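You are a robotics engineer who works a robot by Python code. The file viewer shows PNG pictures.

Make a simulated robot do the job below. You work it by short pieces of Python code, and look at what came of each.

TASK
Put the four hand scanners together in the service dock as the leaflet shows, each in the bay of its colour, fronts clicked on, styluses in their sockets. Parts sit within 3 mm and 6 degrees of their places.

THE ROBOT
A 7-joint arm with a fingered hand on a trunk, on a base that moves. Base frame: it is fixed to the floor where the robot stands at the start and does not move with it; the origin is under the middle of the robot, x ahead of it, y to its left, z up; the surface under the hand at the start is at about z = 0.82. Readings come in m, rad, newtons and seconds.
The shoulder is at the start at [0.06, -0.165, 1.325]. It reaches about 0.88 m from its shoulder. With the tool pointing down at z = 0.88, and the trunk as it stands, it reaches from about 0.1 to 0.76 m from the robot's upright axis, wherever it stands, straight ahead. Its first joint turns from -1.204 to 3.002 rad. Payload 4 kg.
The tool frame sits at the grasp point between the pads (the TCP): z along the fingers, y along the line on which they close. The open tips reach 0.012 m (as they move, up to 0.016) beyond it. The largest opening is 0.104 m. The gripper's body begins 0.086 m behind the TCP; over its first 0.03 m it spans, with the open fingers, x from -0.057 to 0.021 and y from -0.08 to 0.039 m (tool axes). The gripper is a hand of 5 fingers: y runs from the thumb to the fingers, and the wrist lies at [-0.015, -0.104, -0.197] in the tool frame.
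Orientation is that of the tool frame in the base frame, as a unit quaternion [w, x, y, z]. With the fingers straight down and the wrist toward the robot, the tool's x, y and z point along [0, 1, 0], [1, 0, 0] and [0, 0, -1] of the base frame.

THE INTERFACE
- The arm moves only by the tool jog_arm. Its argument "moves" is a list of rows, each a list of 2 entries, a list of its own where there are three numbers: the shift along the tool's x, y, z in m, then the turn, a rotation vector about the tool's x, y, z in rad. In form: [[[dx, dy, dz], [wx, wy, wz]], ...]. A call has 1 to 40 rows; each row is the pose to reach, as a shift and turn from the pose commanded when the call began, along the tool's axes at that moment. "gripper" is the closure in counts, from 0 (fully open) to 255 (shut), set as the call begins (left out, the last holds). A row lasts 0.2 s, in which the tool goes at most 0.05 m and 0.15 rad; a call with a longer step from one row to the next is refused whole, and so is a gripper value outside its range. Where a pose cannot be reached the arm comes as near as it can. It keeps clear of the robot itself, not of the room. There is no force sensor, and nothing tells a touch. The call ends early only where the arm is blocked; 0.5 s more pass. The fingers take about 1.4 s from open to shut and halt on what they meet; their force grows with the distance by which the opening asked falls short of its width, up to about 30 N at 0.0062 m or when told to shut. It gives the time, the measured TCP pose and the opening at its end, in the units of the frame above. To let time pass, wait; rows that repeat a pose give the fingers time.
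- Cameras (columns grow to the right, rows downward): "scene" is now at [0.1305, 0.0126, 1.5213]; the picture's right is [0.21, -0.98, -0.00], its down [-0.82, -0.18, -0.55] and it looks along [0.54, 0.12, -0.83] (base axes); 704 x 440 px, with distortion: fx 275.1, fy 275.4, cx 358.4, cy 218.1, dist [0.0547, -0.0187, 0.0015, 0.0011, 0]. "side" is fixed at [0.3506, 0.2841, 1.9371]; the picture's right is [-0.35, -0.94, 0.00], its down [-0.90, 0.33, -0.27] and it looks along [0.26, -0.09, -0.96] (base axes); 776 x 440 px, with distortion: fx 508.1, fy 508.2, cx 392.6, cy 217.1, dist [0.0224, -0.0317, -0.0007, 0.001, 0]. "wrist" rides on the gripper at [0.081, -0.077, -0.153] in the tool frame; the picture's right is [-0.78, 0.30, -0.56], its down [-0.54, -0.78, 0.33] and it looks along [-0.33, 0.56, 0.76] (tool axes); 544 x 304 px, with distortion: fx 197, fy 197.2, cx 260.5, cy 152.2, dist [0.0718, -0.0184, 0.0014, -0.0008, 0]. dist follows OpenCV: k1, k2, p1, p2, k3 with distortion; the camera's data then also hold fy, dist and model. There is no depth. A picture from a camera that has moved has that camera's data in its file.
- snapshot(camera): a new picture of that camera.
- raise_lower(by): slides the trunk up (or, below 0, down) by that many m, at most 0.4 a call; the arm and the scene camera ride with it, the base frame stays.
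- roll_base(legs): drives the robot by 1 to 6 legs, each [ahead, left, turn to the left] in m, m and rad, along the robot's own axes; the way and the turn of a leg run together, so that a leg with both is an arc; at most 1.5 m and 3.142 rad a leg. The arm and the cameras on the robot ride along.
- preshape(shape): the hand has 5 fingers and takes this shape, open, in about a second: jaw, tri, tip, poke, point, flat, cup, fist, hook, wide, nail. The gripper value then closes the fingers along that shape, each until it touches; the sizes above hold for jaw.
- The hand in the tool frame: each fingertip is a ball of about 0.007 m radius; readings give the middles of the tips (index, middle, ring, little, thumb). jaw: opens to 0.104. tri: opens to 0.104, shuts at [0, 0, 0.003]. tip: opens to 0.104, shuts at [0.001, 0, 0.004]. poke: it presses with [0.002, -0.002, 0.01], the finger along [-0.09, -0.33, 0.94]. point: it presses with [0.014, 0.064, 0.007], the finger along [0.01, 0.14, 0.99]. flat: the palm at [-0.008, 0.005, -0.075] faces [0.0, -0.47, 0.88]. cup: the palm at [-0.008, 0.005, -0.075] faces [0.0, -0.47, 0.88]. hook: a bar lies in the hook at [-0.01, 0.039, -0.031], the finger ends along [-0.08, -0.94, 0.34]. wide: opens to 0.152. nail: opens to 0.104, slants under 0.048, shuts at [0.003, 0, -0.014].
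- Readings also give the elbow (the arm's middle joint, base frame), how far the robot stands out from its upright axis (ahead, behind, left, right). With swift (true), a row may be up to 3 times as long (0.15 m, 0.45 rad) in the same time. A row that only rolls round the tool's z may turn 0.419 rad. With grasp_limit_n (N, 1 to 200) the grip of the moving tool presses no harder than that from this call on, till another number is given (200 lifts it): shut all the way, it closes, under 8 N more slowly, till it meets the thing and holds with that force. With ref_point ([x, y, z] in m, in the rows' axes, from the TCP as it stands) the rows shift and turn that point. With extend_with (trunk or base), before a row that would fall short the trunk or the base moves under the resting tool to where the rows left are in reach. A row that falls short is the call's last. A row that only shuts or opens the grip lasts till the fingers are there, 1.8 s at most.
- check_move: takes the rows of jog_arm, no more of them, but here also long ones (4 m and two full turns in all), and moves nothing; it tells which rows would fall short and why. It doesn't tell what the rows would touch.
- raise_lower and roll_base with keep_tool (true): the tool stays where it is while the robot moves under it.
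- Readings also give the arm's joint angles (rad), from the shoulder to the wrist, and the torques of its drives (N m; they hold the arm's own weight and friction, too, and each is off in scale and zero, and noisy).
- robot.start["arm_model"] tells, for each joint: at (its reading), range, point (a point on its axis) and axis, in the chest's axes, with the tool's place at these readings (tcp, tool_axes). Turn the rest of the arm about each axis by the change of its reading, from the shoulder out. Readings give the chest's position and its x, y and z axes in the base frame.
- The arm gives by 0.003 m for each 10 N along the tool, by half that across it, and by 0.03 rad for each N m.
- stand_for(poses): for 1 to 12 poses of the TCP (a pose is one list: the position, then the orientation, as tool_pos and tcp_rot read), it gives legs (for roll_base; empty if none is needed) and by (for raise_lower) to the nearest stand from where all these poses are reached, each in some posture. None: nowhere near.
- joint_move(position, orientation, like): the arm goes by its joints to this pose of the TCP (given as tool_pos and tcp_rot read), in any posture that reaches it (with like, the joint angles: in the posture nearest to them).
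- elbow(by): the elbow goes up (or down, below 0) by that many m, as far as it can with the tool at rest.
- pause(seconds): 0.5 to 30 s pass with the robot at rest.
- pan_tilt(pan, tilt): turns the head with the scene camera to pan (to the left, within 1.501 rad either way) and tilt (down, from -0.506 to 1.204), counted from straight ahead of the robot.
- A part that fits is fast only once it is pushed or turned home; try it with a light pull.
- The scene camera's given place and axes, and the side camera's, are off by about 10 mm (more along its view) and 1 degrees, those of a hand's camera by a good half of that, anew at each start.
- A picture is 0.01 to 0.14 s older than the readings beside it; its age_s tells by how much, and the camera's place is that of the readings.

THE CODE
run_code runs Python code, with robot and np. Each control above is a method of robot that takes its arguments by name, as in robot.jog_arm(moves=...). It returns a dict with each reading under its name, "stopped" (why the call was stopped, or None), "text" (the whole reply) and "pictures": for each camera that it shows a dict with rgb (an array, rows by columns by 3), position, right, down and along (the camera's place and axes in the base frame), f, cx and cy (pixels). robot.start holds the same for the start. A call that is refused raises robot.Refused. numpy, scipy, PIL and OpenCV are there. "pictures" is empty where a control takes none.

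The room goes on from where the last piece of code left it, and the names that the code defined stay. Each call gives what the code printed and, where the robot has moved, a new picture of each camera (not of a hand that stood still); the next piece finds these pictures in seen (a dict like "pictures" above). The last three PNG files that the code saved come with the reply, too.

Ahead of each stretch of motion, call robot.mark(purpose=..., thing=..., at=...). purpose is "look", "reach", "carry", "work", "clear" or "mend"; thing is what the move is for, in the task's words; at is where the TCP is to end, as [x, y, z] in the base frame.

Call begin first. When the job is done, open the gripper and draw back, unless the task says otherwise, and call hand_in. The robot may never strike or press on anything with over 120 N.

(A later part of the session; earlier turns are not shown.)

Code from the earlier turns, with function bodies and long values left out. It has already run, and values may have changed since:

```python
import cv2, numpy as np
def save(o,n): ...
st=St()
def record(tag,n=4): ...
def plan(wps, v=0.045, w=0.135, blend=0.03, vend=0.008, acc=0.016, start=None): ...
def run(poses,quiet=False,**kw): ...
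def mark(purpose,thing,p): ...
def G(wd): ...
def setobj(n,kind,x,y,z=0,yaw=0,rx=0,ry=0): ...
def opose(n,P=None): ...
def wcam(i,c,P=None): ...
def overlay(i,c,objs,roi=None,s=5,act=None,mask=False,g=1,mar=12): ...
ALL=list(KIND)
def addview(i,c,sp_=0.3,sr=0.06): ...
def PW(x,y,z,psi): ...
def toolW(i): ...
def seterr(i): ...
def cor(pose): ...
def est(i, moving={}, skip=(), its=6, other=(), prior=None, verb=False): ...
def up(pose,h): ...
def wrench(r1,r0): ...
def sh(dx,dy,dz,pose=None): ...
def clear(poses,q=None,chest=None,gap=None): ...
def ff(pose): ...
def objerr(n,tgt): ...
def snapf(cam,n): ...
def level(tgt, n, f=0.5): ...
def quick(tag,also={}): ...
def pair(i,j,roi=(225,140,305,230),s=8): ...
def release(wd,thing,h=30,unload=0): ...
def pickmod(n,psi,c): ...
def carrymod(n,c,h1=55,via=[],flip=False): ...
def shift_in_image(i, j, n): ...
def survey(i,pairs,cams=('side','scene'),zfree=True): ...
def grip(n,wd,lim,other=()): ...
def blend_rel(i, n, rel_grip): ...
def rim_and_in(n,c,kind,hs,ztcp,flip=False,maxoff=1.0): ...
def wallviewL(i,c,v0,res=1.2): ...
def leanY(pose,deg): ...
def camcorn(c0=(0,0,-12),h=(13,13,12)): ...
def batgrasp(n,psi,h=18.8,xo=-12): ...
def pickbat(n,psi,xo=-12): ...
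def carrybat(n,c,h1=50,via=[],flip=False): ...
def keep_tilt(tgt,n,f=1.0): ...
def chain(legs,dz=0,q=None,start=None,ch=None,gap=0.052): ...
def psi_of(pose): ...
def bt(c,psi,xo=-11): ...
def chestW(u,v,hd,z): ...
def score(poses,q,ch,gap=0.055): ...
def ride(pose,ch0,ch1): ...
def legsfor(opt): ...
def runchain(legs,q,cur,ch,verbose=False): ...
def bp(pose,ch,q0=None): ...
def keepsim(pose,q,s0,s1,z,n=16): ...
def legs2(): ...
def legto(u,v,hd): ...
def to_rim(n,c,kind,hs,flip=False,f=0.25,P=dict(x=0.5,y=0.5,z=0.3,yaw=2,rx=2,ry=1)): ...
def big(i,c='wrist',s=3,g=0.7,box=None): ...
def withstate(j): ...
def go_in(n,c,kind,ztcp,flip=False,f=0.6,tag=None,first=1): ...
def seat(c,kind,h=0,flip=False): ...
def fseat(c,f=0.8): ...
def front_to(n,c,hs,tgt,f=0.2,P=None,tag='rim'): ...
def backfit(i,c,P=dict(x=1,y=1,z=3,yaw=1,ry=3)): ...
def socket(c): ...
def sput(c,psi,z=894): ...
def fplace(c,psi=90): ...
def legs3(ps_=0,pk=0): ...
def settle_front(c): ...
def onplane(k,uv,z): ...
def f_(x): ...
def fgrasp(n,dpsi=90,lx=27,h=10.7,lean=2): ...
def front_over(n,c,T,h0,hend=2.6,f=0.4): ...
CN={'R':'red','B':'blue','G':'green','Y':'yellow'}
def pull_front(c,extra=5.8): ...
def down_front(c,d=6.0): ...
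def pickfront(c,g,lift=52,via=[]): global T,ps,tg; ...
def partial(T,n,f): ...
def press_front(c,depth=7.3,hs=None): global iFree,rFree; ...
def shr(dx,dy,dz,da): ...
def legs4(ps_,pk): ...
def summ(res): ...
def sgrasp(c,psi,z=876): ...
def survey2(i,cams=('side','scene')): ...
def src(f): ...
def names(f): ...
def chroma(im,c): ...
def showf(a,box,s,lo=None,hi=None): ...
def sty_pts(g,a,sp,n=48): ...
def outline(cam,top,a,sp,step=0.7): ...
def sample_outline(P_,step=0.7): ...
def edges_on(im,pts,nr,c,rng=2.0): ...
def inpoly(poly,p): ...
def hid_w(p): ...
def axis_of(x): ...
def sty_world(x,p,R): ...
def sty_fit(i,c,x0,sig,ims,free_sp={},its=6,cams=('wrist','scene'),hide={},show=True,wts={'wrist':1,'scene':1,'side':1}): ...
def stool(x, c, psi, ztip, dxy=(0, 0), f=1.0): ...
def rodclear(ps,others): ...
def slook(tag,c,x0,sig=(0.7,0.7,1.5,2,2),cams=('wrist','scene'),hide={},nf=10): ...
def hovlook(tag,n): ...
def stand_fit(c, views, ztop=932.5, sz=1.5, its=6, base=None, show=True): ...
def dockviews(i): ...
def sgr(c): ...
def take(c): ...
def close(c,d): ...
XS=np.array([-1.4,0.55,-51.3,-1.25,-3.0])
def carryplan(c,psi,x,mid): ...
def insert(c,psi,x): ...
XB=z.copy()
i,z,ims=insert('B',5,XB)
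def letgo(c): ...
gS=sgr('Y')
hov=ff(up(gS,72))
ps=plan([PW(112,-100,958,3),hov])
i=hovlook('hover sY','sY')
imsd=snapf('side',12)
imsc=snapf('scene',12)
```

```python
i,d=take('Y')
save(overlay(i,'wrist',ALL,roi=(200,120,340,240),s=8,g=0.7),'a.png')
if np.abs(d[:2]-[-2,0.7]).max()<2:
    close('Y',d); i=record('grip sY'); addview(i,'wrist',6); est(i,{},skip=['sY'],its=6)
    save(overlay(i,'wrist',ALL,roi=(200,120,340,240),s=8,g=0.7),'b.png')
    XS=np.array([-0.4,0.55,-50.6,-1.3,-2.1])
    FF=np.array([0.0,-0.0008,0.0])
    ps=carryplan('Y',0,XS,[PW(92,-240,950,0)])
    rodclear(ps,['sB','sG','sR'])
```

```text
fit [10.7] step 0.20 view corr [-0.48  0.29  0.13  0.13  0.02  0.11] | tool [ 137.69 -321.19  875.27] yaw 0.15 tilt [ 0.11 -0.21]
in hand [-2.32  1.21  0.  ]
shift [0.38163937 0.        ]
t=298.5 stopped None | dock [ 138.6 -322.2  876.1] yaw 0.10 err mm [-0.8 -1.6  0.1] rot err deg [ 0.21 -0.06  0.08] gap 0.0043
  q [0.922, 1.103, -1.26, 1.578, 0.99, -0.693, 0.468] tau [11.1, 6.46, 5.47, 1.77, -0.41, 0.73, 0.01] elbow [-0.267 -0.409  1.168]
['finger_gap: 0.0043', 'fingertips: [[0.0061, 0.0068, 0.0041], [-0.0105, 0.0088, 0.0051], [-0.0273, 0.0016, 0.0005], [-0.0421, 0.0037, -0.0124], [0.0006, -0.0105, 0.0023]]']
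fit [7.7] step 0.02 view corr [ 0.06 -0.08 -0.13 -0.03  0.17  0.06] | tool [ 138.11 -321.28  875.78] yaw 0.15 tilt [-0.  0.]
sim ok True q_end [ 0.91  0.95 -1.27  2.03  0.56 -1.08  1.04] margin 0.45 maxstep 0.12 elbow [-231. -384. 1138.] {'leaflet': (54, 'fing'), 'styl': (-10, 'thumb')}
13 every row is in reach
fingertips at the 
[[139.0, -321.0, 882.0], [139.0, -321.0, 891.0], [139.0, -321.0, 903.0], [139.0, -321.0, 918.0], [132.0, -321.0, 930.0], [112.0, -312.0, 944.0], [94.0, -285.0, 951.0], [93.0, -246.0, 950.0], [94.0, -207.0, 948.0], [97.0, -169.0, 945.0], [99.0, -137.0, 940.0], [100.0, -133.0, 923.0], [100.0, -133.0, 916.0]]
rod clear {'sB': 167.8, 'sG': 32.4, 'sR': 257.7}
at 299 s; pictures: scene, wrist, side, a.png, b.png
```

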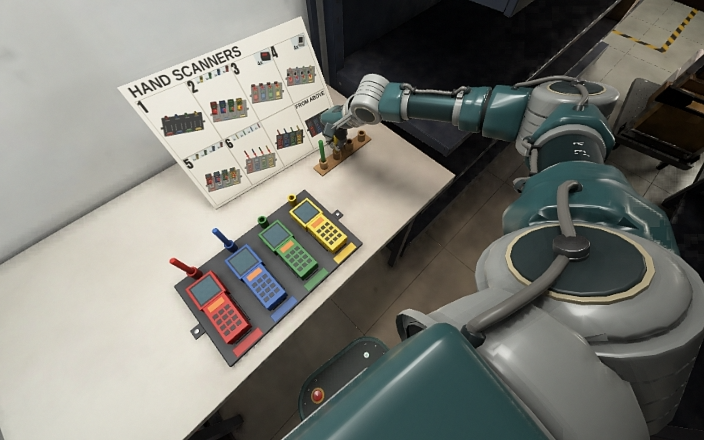

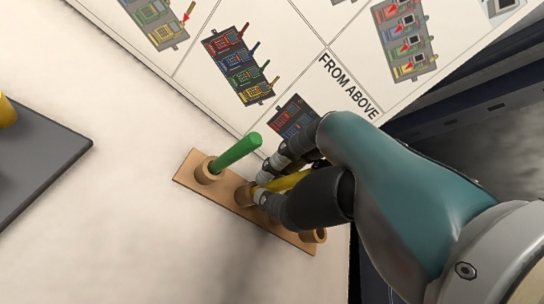

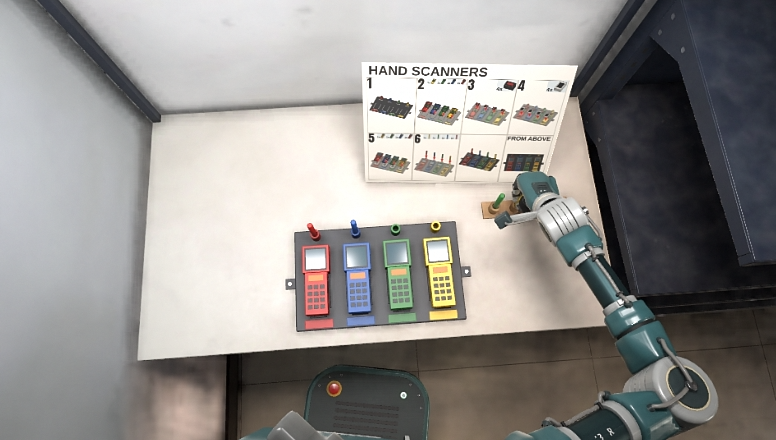

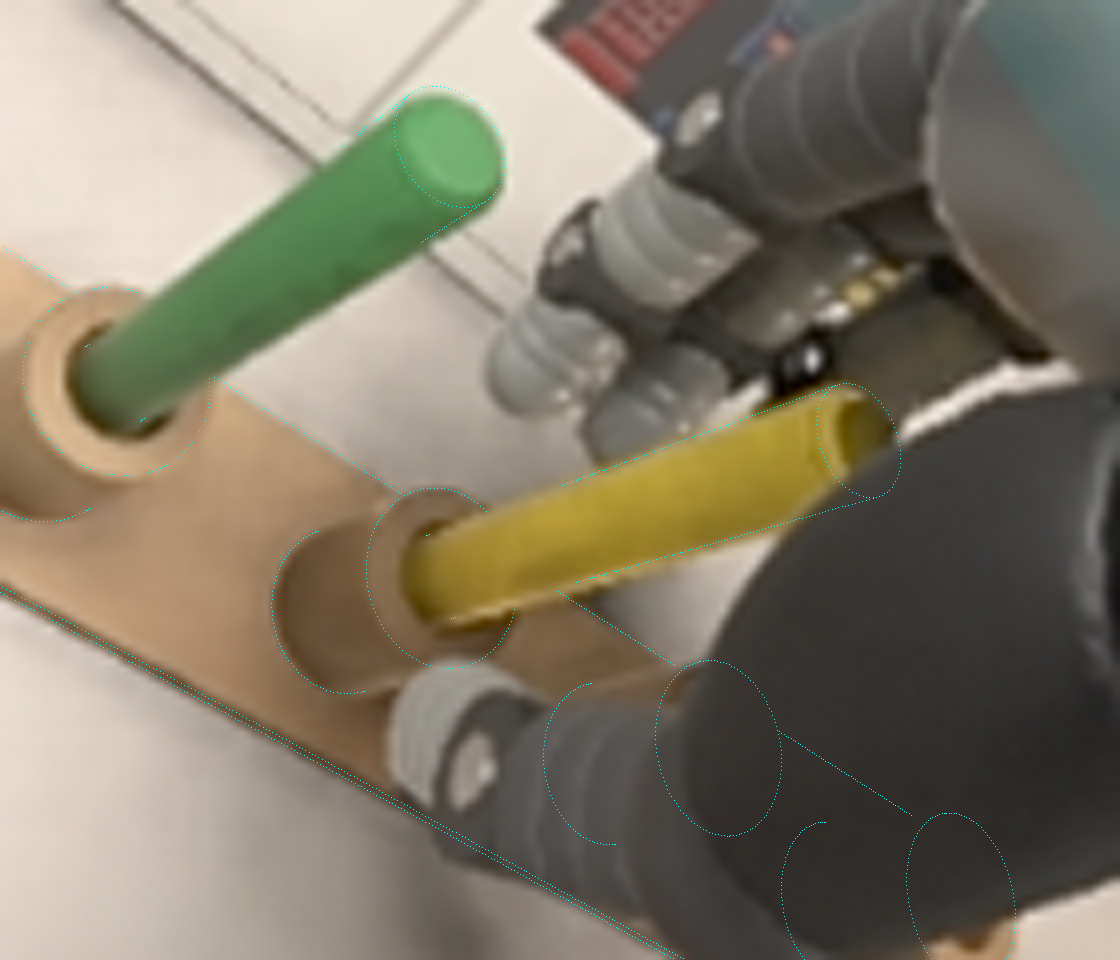

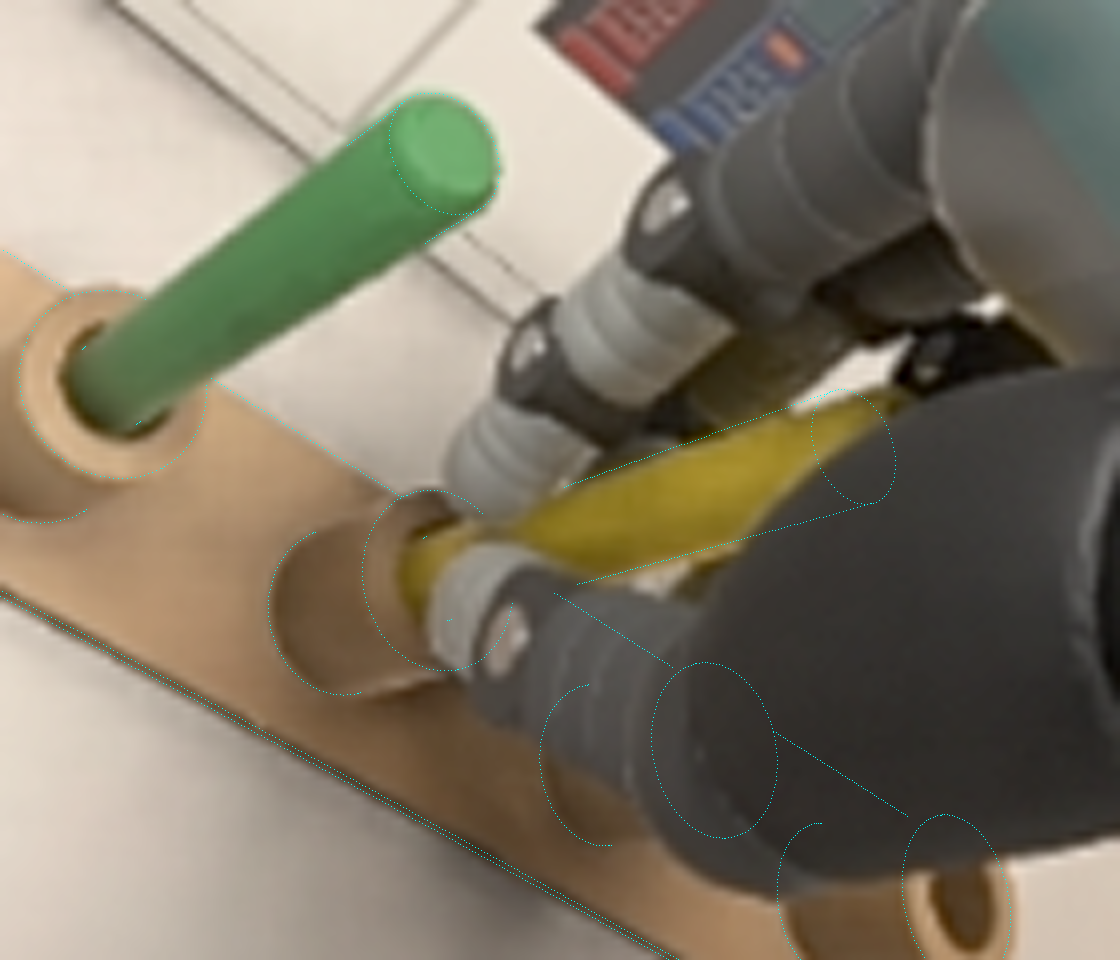

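```python
XS=np.array([-3.2,1.2,-50.0,2.0,-1.5])
ps=carryplan('Y',0,XS,[PW(92,-240,950,0)])
assert rodclear(ps,['sB','sG','sR'])>20
mark('carry','yellow stylus',stool(XS,'Y',0,830)[0])
ALL.remove('sY'); run(ps)
print([l for l in st.r['text'].split('\n') if 'finger' in l])
i,z,ims=slook('over Y socket','Y',XS,sig=(0.8,0.8,1.2,3,3),cams=('wrist',))
save(overlay(i,'wrist',ALL,roi=(170,130,330,260),s=8,g=0.7),'a.png')
save(big(i,'scene',12,0.7,box=(260,140,340,220)),'b.png')
```

```text
sim ok True q_end [ 0.93  0.92 -1.29  2.04  0.54 -1.16  1.03] margin 0.45 maxstep 0.12 elbow [-221. -378. 1135.] {'leaflet': (54, 'fing'), 'styl': (-10, 'thumb')}
13 every row is in reach
fingertips at the 
[[139.0, -321.0, 882.0], [139.0, -321.0, 891.0], [139.0, -321.0, 903.0], [139.0, -321.0, 918.0], [132.0, -321.0, 930.0], [112.0, -312.0, 945.0], [94.0, -284.0, 951.0], [93.0, -245.0, 950.0], [94.0, -206.0, 948.0], [97.0, -167.0, 945.0], [99.0, -134.0, 940.0], [99.0, -130.0, 923.0], [99.0, -130.0, 916.0]]
rod clear {'sB': 165.0, 'sG': 32.2, 'sR': 254.9}
t=301.6 stopped None | dock [  99.5 -129.9  916.2] yaw -0.13 err mm [ 0.6 -0.  -0.1] rot err deg [ 0.18 -0.   -0.15] gap 0.0047
  q [0.923, 0.92, -1.299, 2.044, 0.524, -1.161, 1.047] tau [10.99, 3.21, 4.78, 2.29, -0.91, 0.29, 0.01] elbow [-0.22  -0.379  1.137]
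['finger_gap: 0.0047', 'fingertips: [[0.006, 0.0062, 0.0036], [-0.0112, 0.0093, 0.0039], [-0.0273, 0.0016, 0.0005], [-0.0421, 0.0037, -0.0124], [-0.0003, -0.01, 0.0018]]']
fit [8.4, 7.8, 0.0] step 0.10 view corr [ 0.05  1.91  0.9  -0.34  0.13 -0.09] | tool [  98.08 -129.64  916.07] yaw -0.14 tilt [-2.15 -1.37]
sty [ -3.25   0.41 -50.43   3.07  -1.9 ] +- [0.47 0.44 0.75 0.45 0.41] {'wrist': 136}
 top [  98.93 -133.7   966.72] tip [  98.02 -132.08  866.24] shoulder [  98.09 -132.21  874.23] lean W deg [-0.52  0.92]
 tip - socket [-2.33  1.69  8.57]  shoulder - socket [-2.26  1.56 16.57]
at 302 s; pictures: scene, wrist, side, sty.png, a.png, b.png
```

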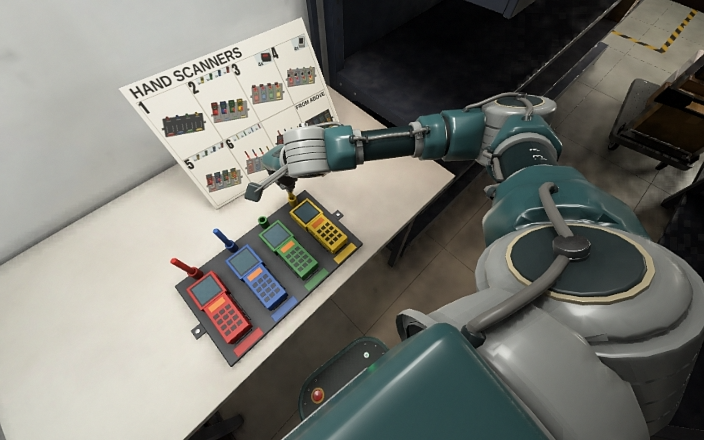

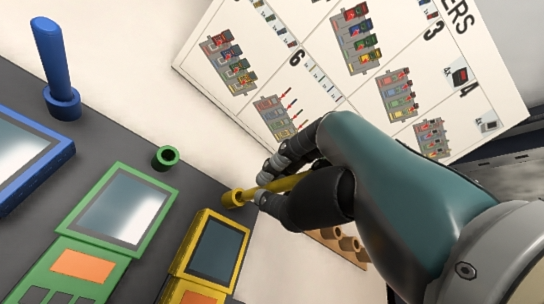

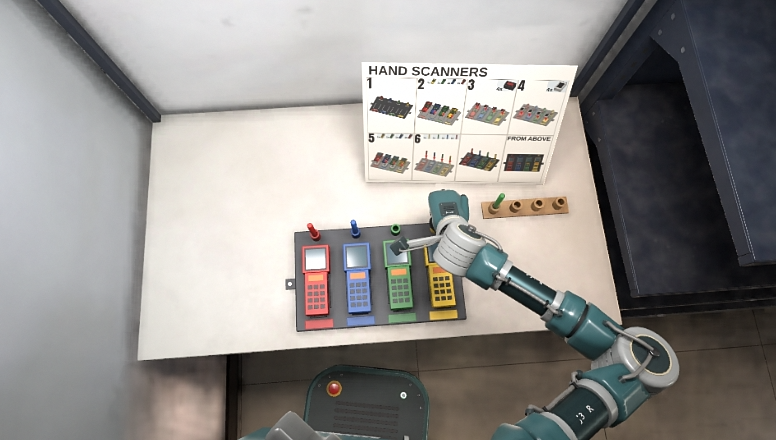

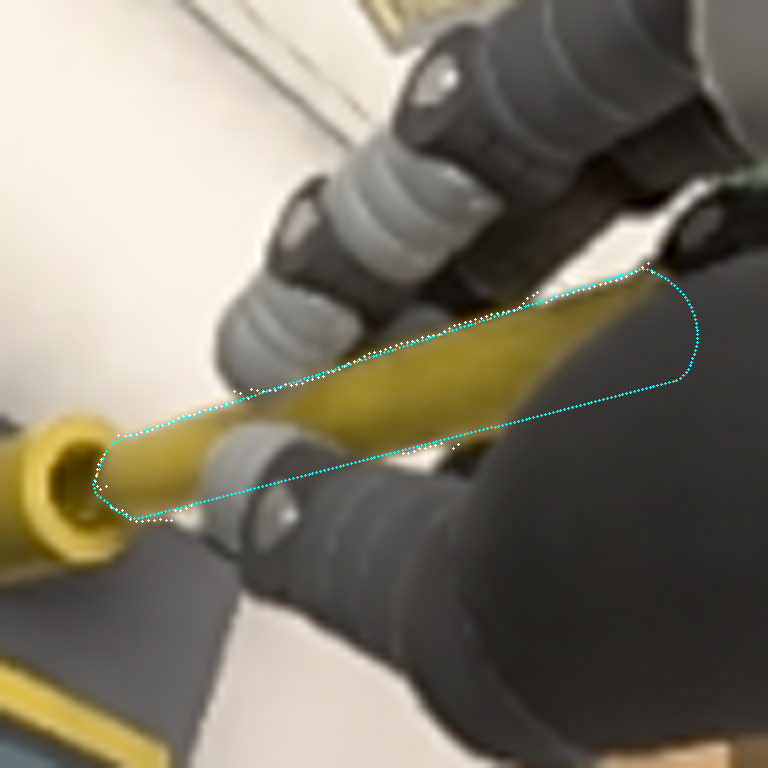

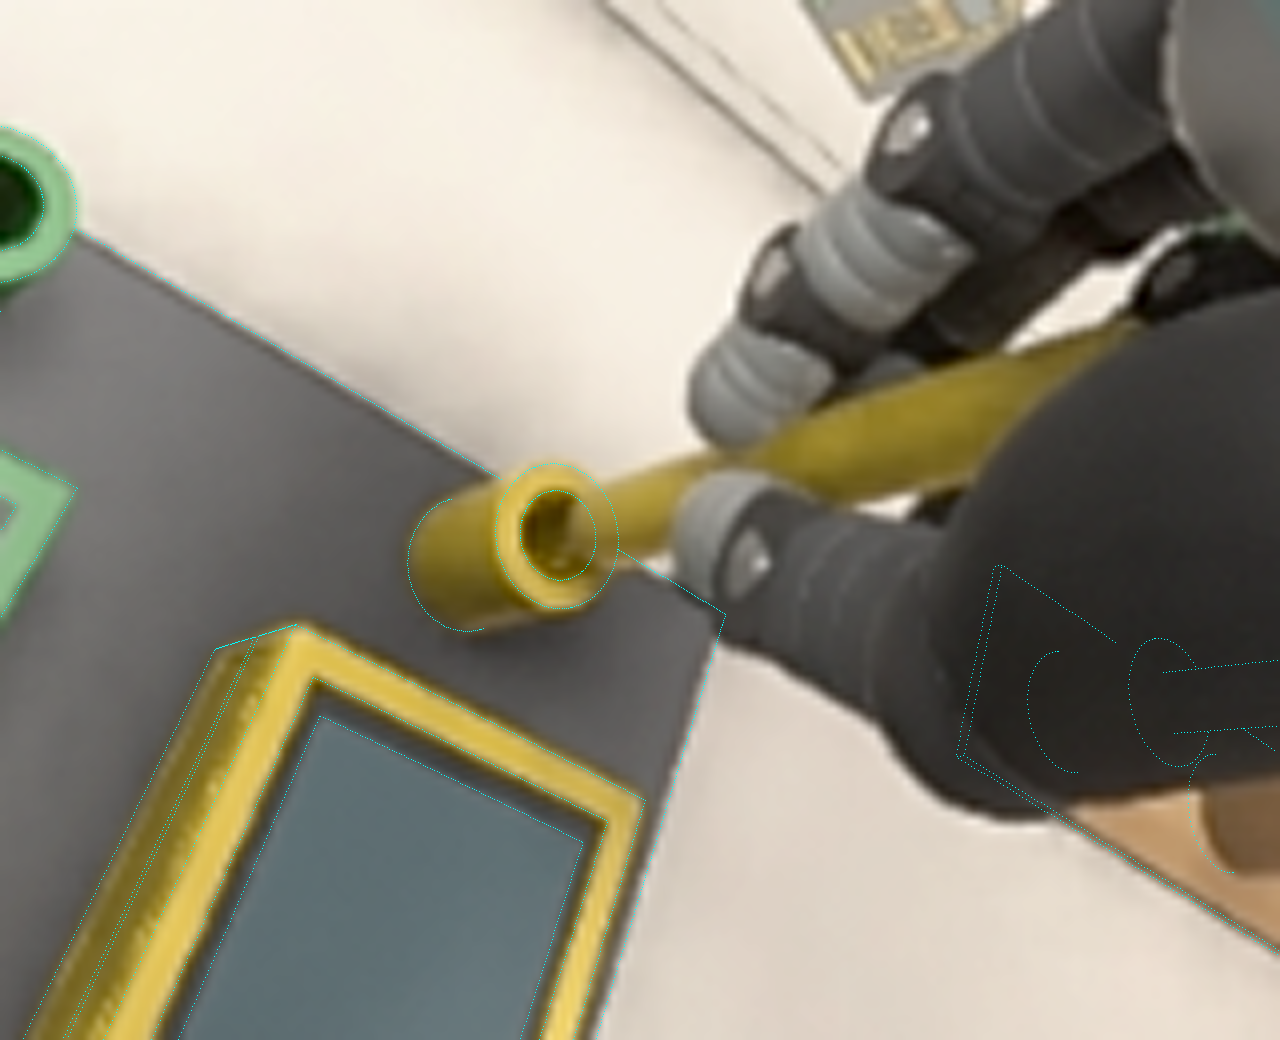

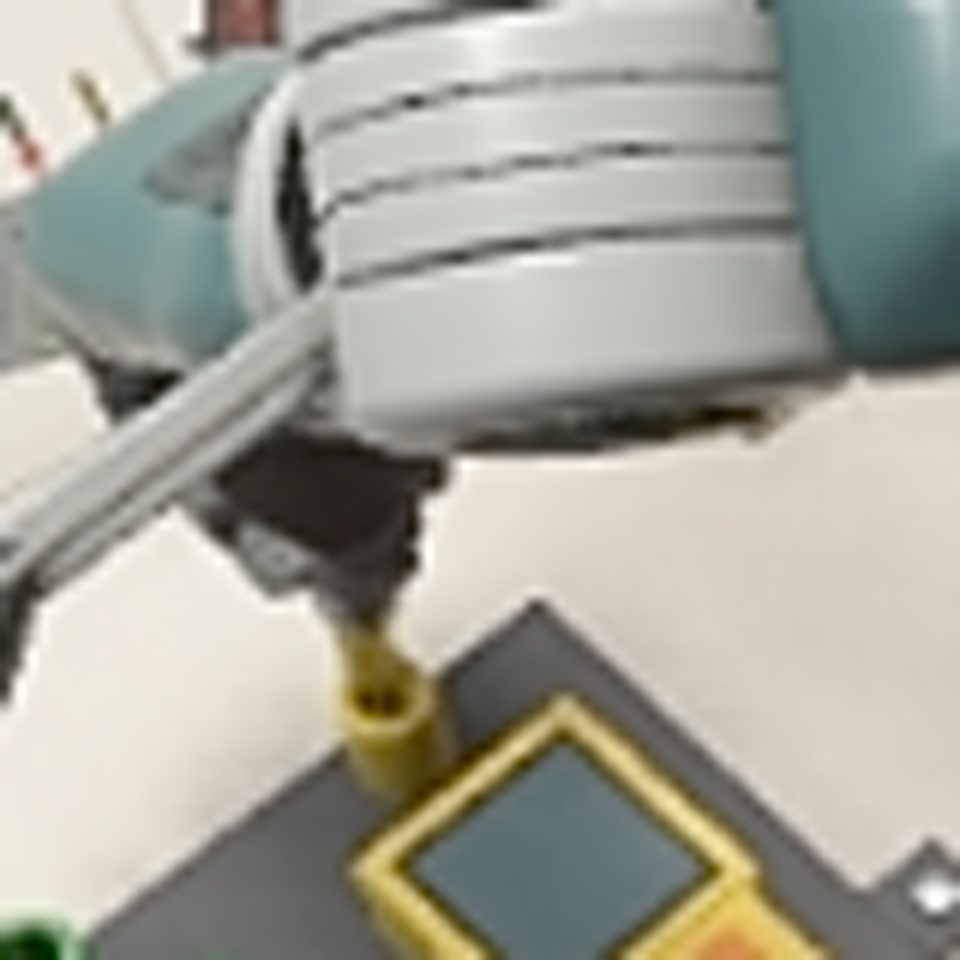

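```python
XY=np.array([-3.3,0.55,-50.4,2.7,-1.6])
i,z,ims=insert('Y',0,XY)
save(overlay(i,'wrist',ALL,roi=(200,140,330,240),s=10,g=0.7),'a.png')
```

```text
t=304.0 stopped None | dock [ 100.5 -133.2  879.6] yaw -0.03 err mm [-0.2 -2.6 -0.5] rot err deg [ 0.36 -0.08 -0.22] gap 0.0034
  q [0.86, 0.895, -1.316, 1.979, 0.442, -1.096, 1.063] tau [11.18, 4.2, 4.79, 2.79, -0.91, 0.25, -0.07] elbow [-0.224 -0.374  1.122]
F [ 3.3  2.1 -1.9] M [-0.33  0.37 -0.26] | F only [ 1.8  0.7 -1.9]
fit [8.1, 7.6, 0.0] step 0.04 view corr [-0.45  1.13  1.04 -0.13  0.04 -0.05] | tool [ 100.26 -131.03  880.04] yaw -0.08 tilt [-2.25 -1.72]
sty [ -3.14   0.67 -51.94   2.72  -0.88] +- [0.29 0.27 1.27 0.8  0.72] {'wrist': 110}
 top [ 100.16 -134.59  932.18] tip [ 101.64 -133.76  831.69] shoulder [ 101.52 -133.83  839.69] lean W deg [0.84 0.47]
 tip - socket [ 1.280e+00  1.000e-02 -2.597e+01]  shoulder - socket [  1.17  -0.05 -17.97]
at 304 s; pictures: scene, wrist, side, sty.png, a.png
```

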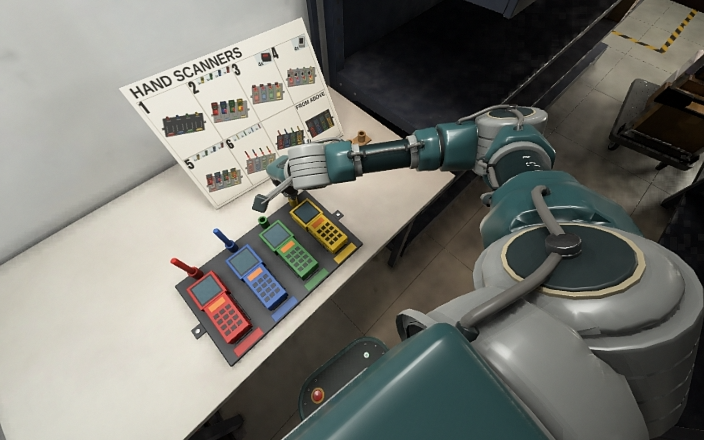

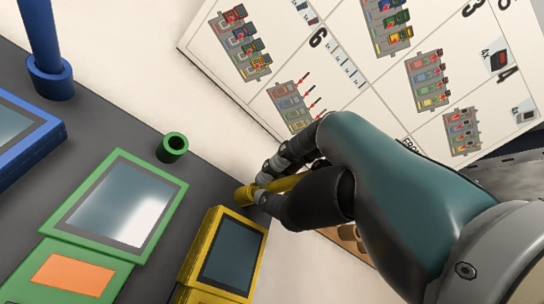

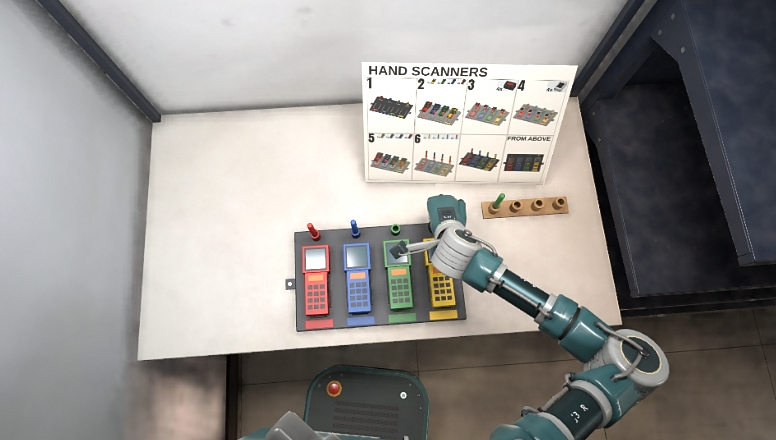

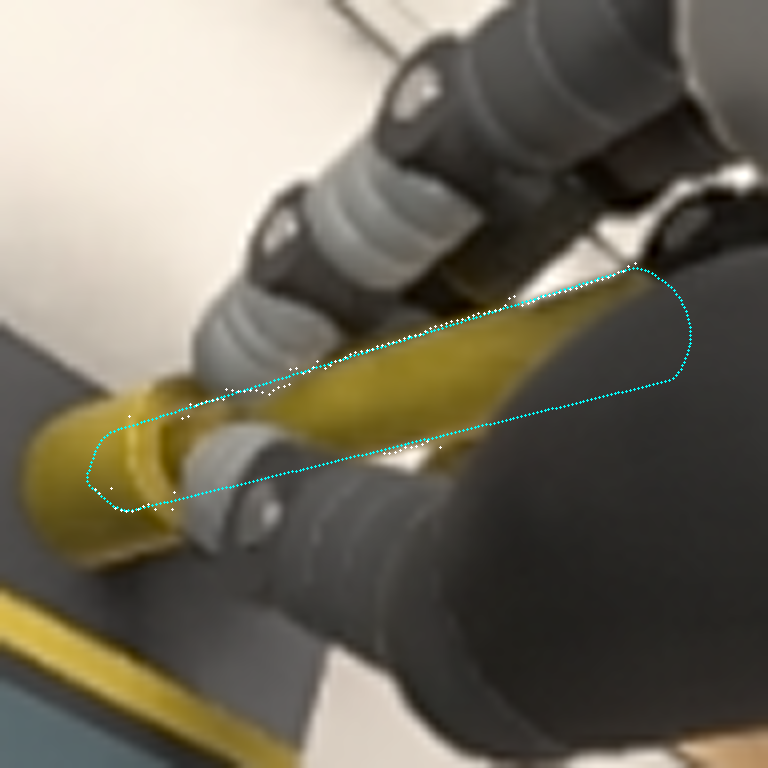

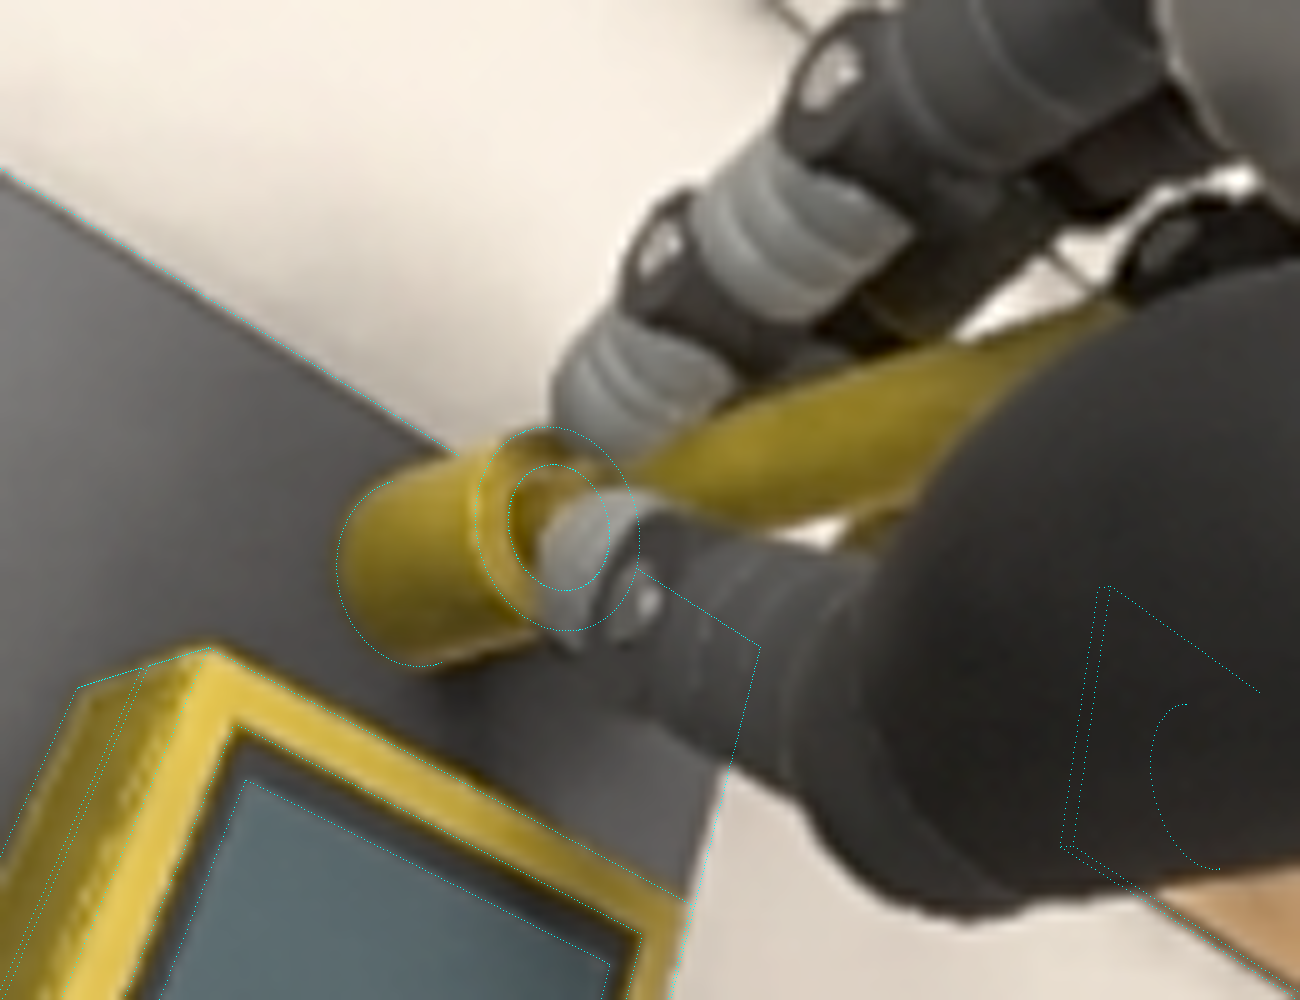

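```python
r0=st.r; run([sh(0,0,-2.2)]); wrench(st.r,r0)
letgo('Y')
FF=np.array([-0.0010,-0.0002,-0.0005])
gS=sgr('G'); hov=ff(up(gS,72))
mark('reach','green stylus',gS[0])
ps=plan([PW(112,-180,955,0),hov]); clear(ps); run(ps)
ALL.append('sY')
i=hovlook('hover sG','sG')
save(overlay(i,'wrist',ALL,roi=(50,80,310,240),s=5,g=0.8),'a.png')
imsd=snapf('side',12); imsc=snapf('scene',12)
for c in 'Y': stand_fit(c,[(i,'side',imsd),(i,'scene',imsc)],ztop=931)
```

```text
t=304.5 stopped None | dock [ 100.8 -132.7  879.8] yaw -0.03 err mm [ 0.2 -2.1  1.9] rot err deg [ 0.45 -0.15 -0.22] gap 0.0034
  q [0.859, 0.895, -1.316, 1.976, 0.44, -1.093, 1.063] tau [9.65, 3.86, 4.0, 1.73, -0.82, 0.13, -0.15] elbow [-0.224 -0.374  1.122]
F [-2.5 -0.6  4.2] M [ 0.15 -0.2   0.01] | F only [-1.6  0.1  4.1]
['finger_gap: 0.0308']
sim ok True q_end [ 1.02  1.11 -1.23  1.76  0.96 -0.9   0.59] margin 0.46 maxstep 0.11 elbow [-259. -408. 1186.] {'leaflet': (85, 'fing'), 'styl': (12, 'thumb')}
t=309.5 stopped None | dock [ 139.2 -272.9  948. ] yaw -0.06 err mm [ 0.4 -2.  -0.5] rot err deg [ 0.07  0.09 -0.06] gap 0.0308
  q [1.0, 1.107, -1.196, 1.772, 0.955, -0.916, 0.595] tau [12.12, 4.63, 5.8, 1.51, -0.62, 0.6, 0.01] elbow [-0.262 -0.408  1.183]
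fit [13.6, 0.0, 8.0] step 0.08 view corr [ 0.64  0.33 -1.17  0.09  0.03  0.24] | tool [ 138.3  -272.85  947.18] yaw 0.10 tilt [0.08 0.11]
top in tool [-0.58  0.34 23.17]
Y top-socket [ 1.32 -5.7  71.94] +- [0.77 0.53 1.05] lean deg 4.24 middle off [ 0.23 -2.09] bias [0.17 0.03]
at 310 s; pictures: scene, wrist, side, a.png, standY.png
```

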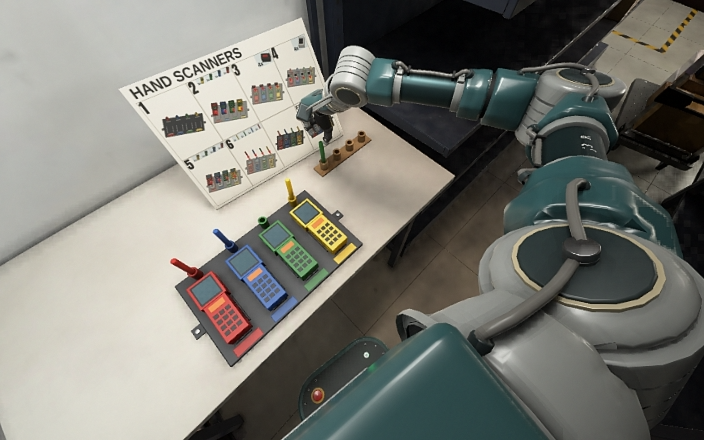

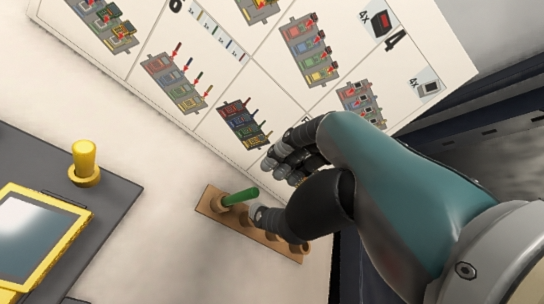

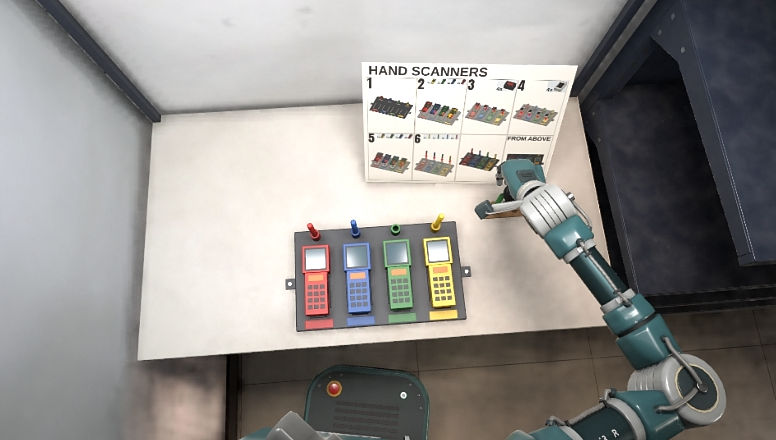

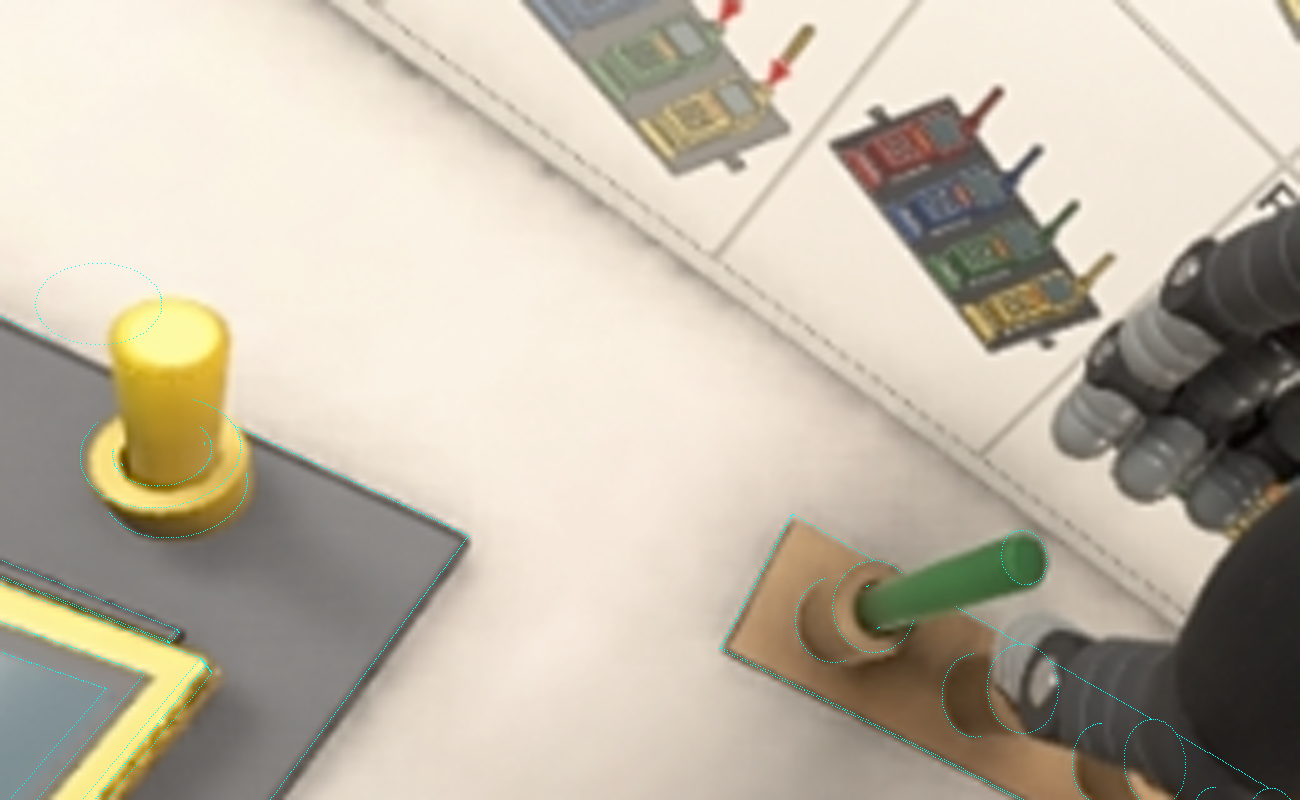

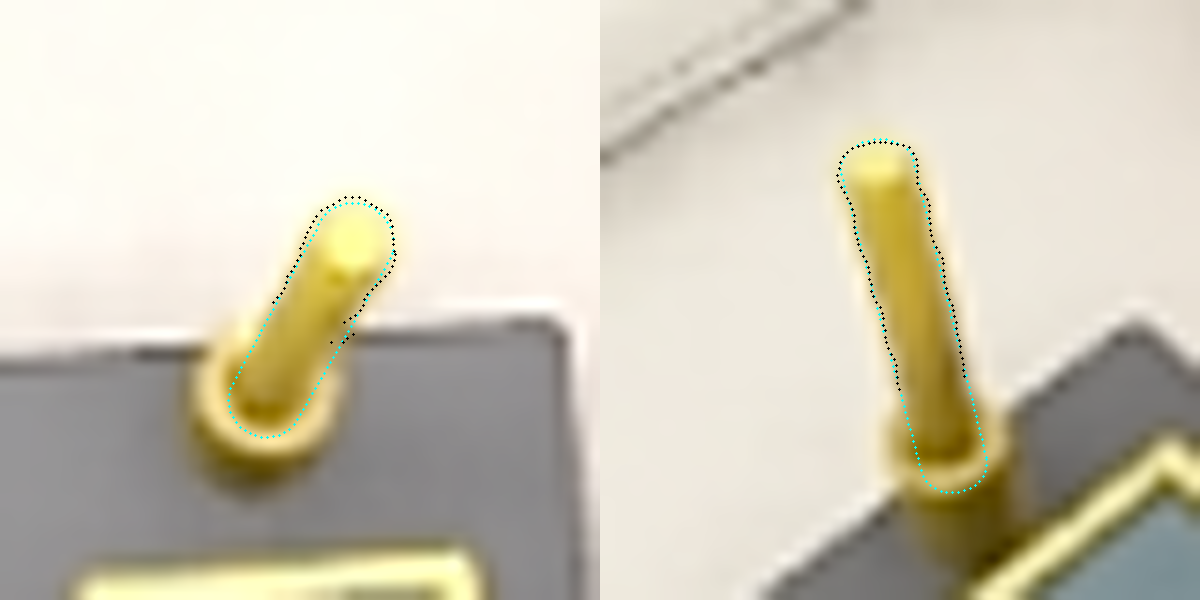

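```python
ALL.remove('sY')
est(i,{},its=8,other=('side','scene')); seterr(i)
imw=snapf('wrist',12)
# local check of the socket in the wrist picture
cw=wcam(i,'wrist'); s=socket('Y')
for nm,uv,zz in (('top',(50+171/5-0.4,80+333/5-0.4),930.5),('rim',(50+167/5-0.4,80+459/5-0.4),s[2])):
    print(nm,(cw.onz(np.array(uv),zz)-s).round(2))
p,R=toolW(i); print('green top in tool',(R.T@(opose('sG')[0]-p)).round(2))
save(overlay(i,'wrist',ALL,roi=(0,110,160,250),s=8,g=0.8),'a.png')
```

```text
fit [13.2, 0.0, 8.1] step 0.11 view corr [ 0.65  0.75 -1.04  0.06  0.04  0.23] | tool [ 138.28 -272.53  947.34] yaw 0.09 tilt [0.05 0.12]
top [ 0.66 -7.16 72.84]
rim [-0.95 -1.08  0.  ]
green top in tool [-0.89  0.37 23.33]
at 310 s; pictures: a.png
```

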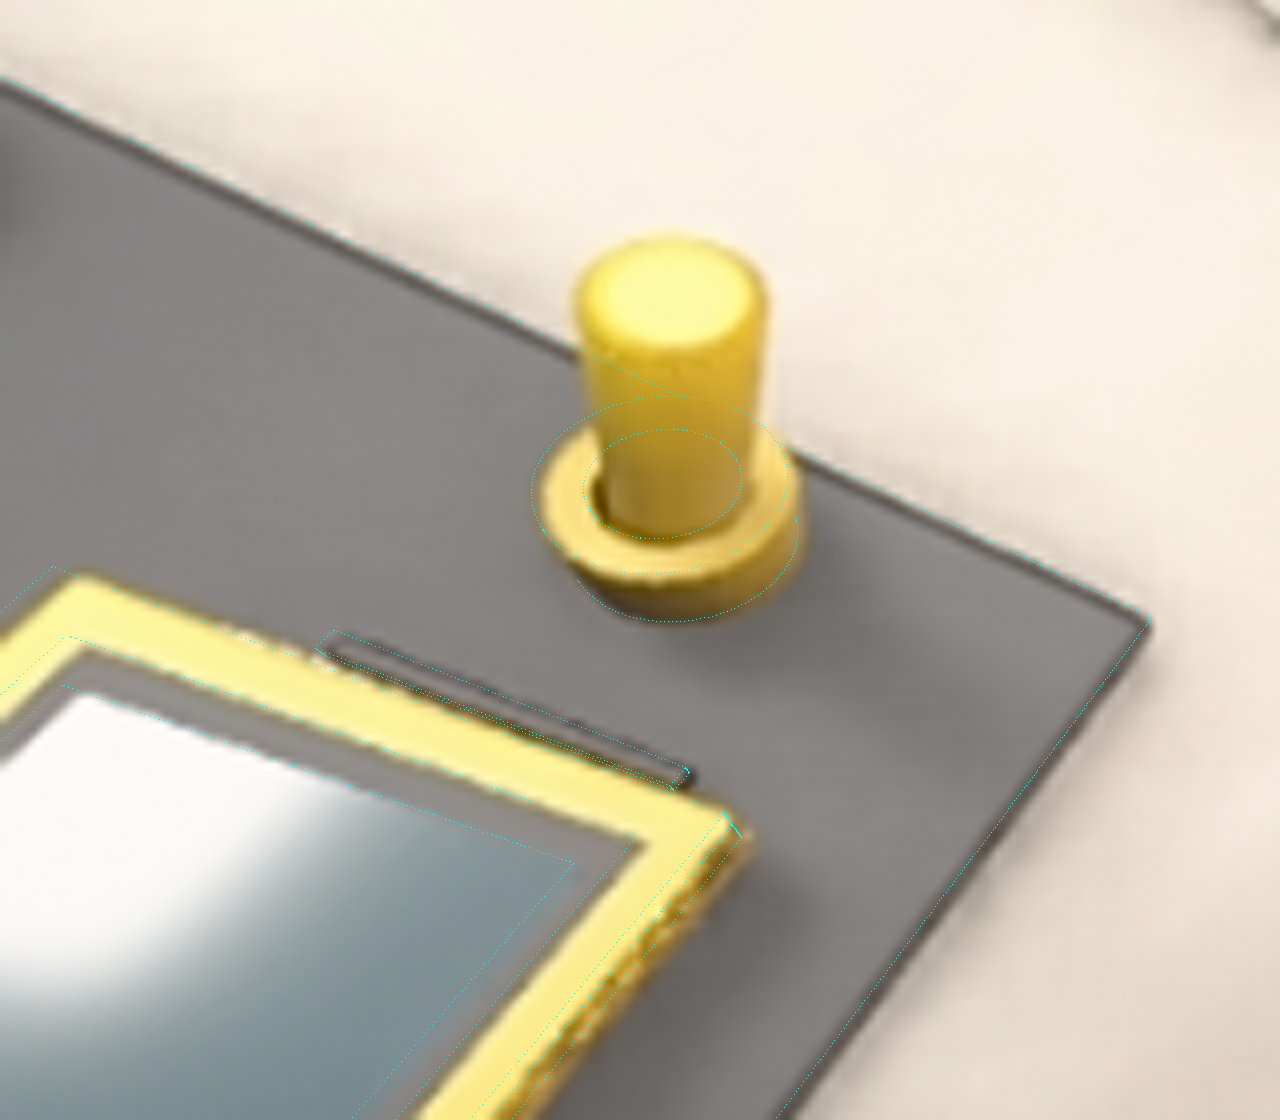

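```python
setobj('sY','sty',socket('Y')[0]+1.2,socket('Y')[1]-6,109.5)
def sgr(c,z=895):
    o=opose('s'+c)[0]; return PW(o[0]-0.7,o[1]+2.0,z,0)
mark('reach','green stylus',sgr('G')[0])
def take(c):
    t=cor(sgr(c)); ps=plan([up(t,30),t],v=0.03); run(ps,quiet=True)
    i=record('at s'+c); addview(i,'wrist',6); est(i,{},skip=['s'+c,'fY','bY'],its=6); seterr(i)
    p,R=toolW(i); o=opose('s'+c)[0]; d=R.T@(np.array([o[0],o[1],p[2]])-p); print('in hand',d.round(2))
    return i,d
i,d=take('G')
save(overlay(i,'wrist',ALL,roi=(200,120,340,240),s=8,g=0.7),'a.png')
if np.abs(d[:2]-[-2,0.7]).max()<2:
    close('G',d); i=record('grip sG'); addview(i,'wrist',6); est(i,{},skip=['sG','fY','bY'],its=6)
    save(overlay(i,'wrist',ALL,roi=(200,120,340,240),s=8,g=0.7),'b.png')
```

```text
fit [11.0] step 0.16 view corr [ 0.53  1.47 -0.32 -0.4   0.27 -0.06] | tool [ 137.8  -270.44  895.01] yaw -0.09 tilt [-0.28  0.38]
in hand [-2.96  0.8   0.01]
shift [ 0.         -0.72034109]
t=312.7 stopped None | dock [ 138.2 -271.9  896.2] yaw -0.06 err mm [-0.3 -1.4  0. ] rot err deg [0.05 0.12 0.03] gap 0.0045
  q [0.946, 1.073, -1.26, 1.705, 0.874, -0.806, 0.635] tau [11.41, 5.31, 5.47, 1.7, -0.48, 0.59, -0.06] elbow [-0.257 -0.404  1.164]
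['finger_gap: 0.0045', 'fingertips: [[0.0067, 0.0063, 0.004], [-0.0113, 0.0081, 0.0039], [-0.0269, 0.0022, -0.0003], [-0.0428, 0.0042, -0.0117], [-0.0006, -0.0121, 0.0029]]']
fit [10.2] step 0.14 view corr [ 0.35  1.53 -0.81 -0.4   0.18 -0.06] | tool [ 137.85 -270.69  894.94] yaw -0.08 tilt [-0.28  0.29]
at 313 s; pictures: scene, wrist, side, a.png, b.png
```

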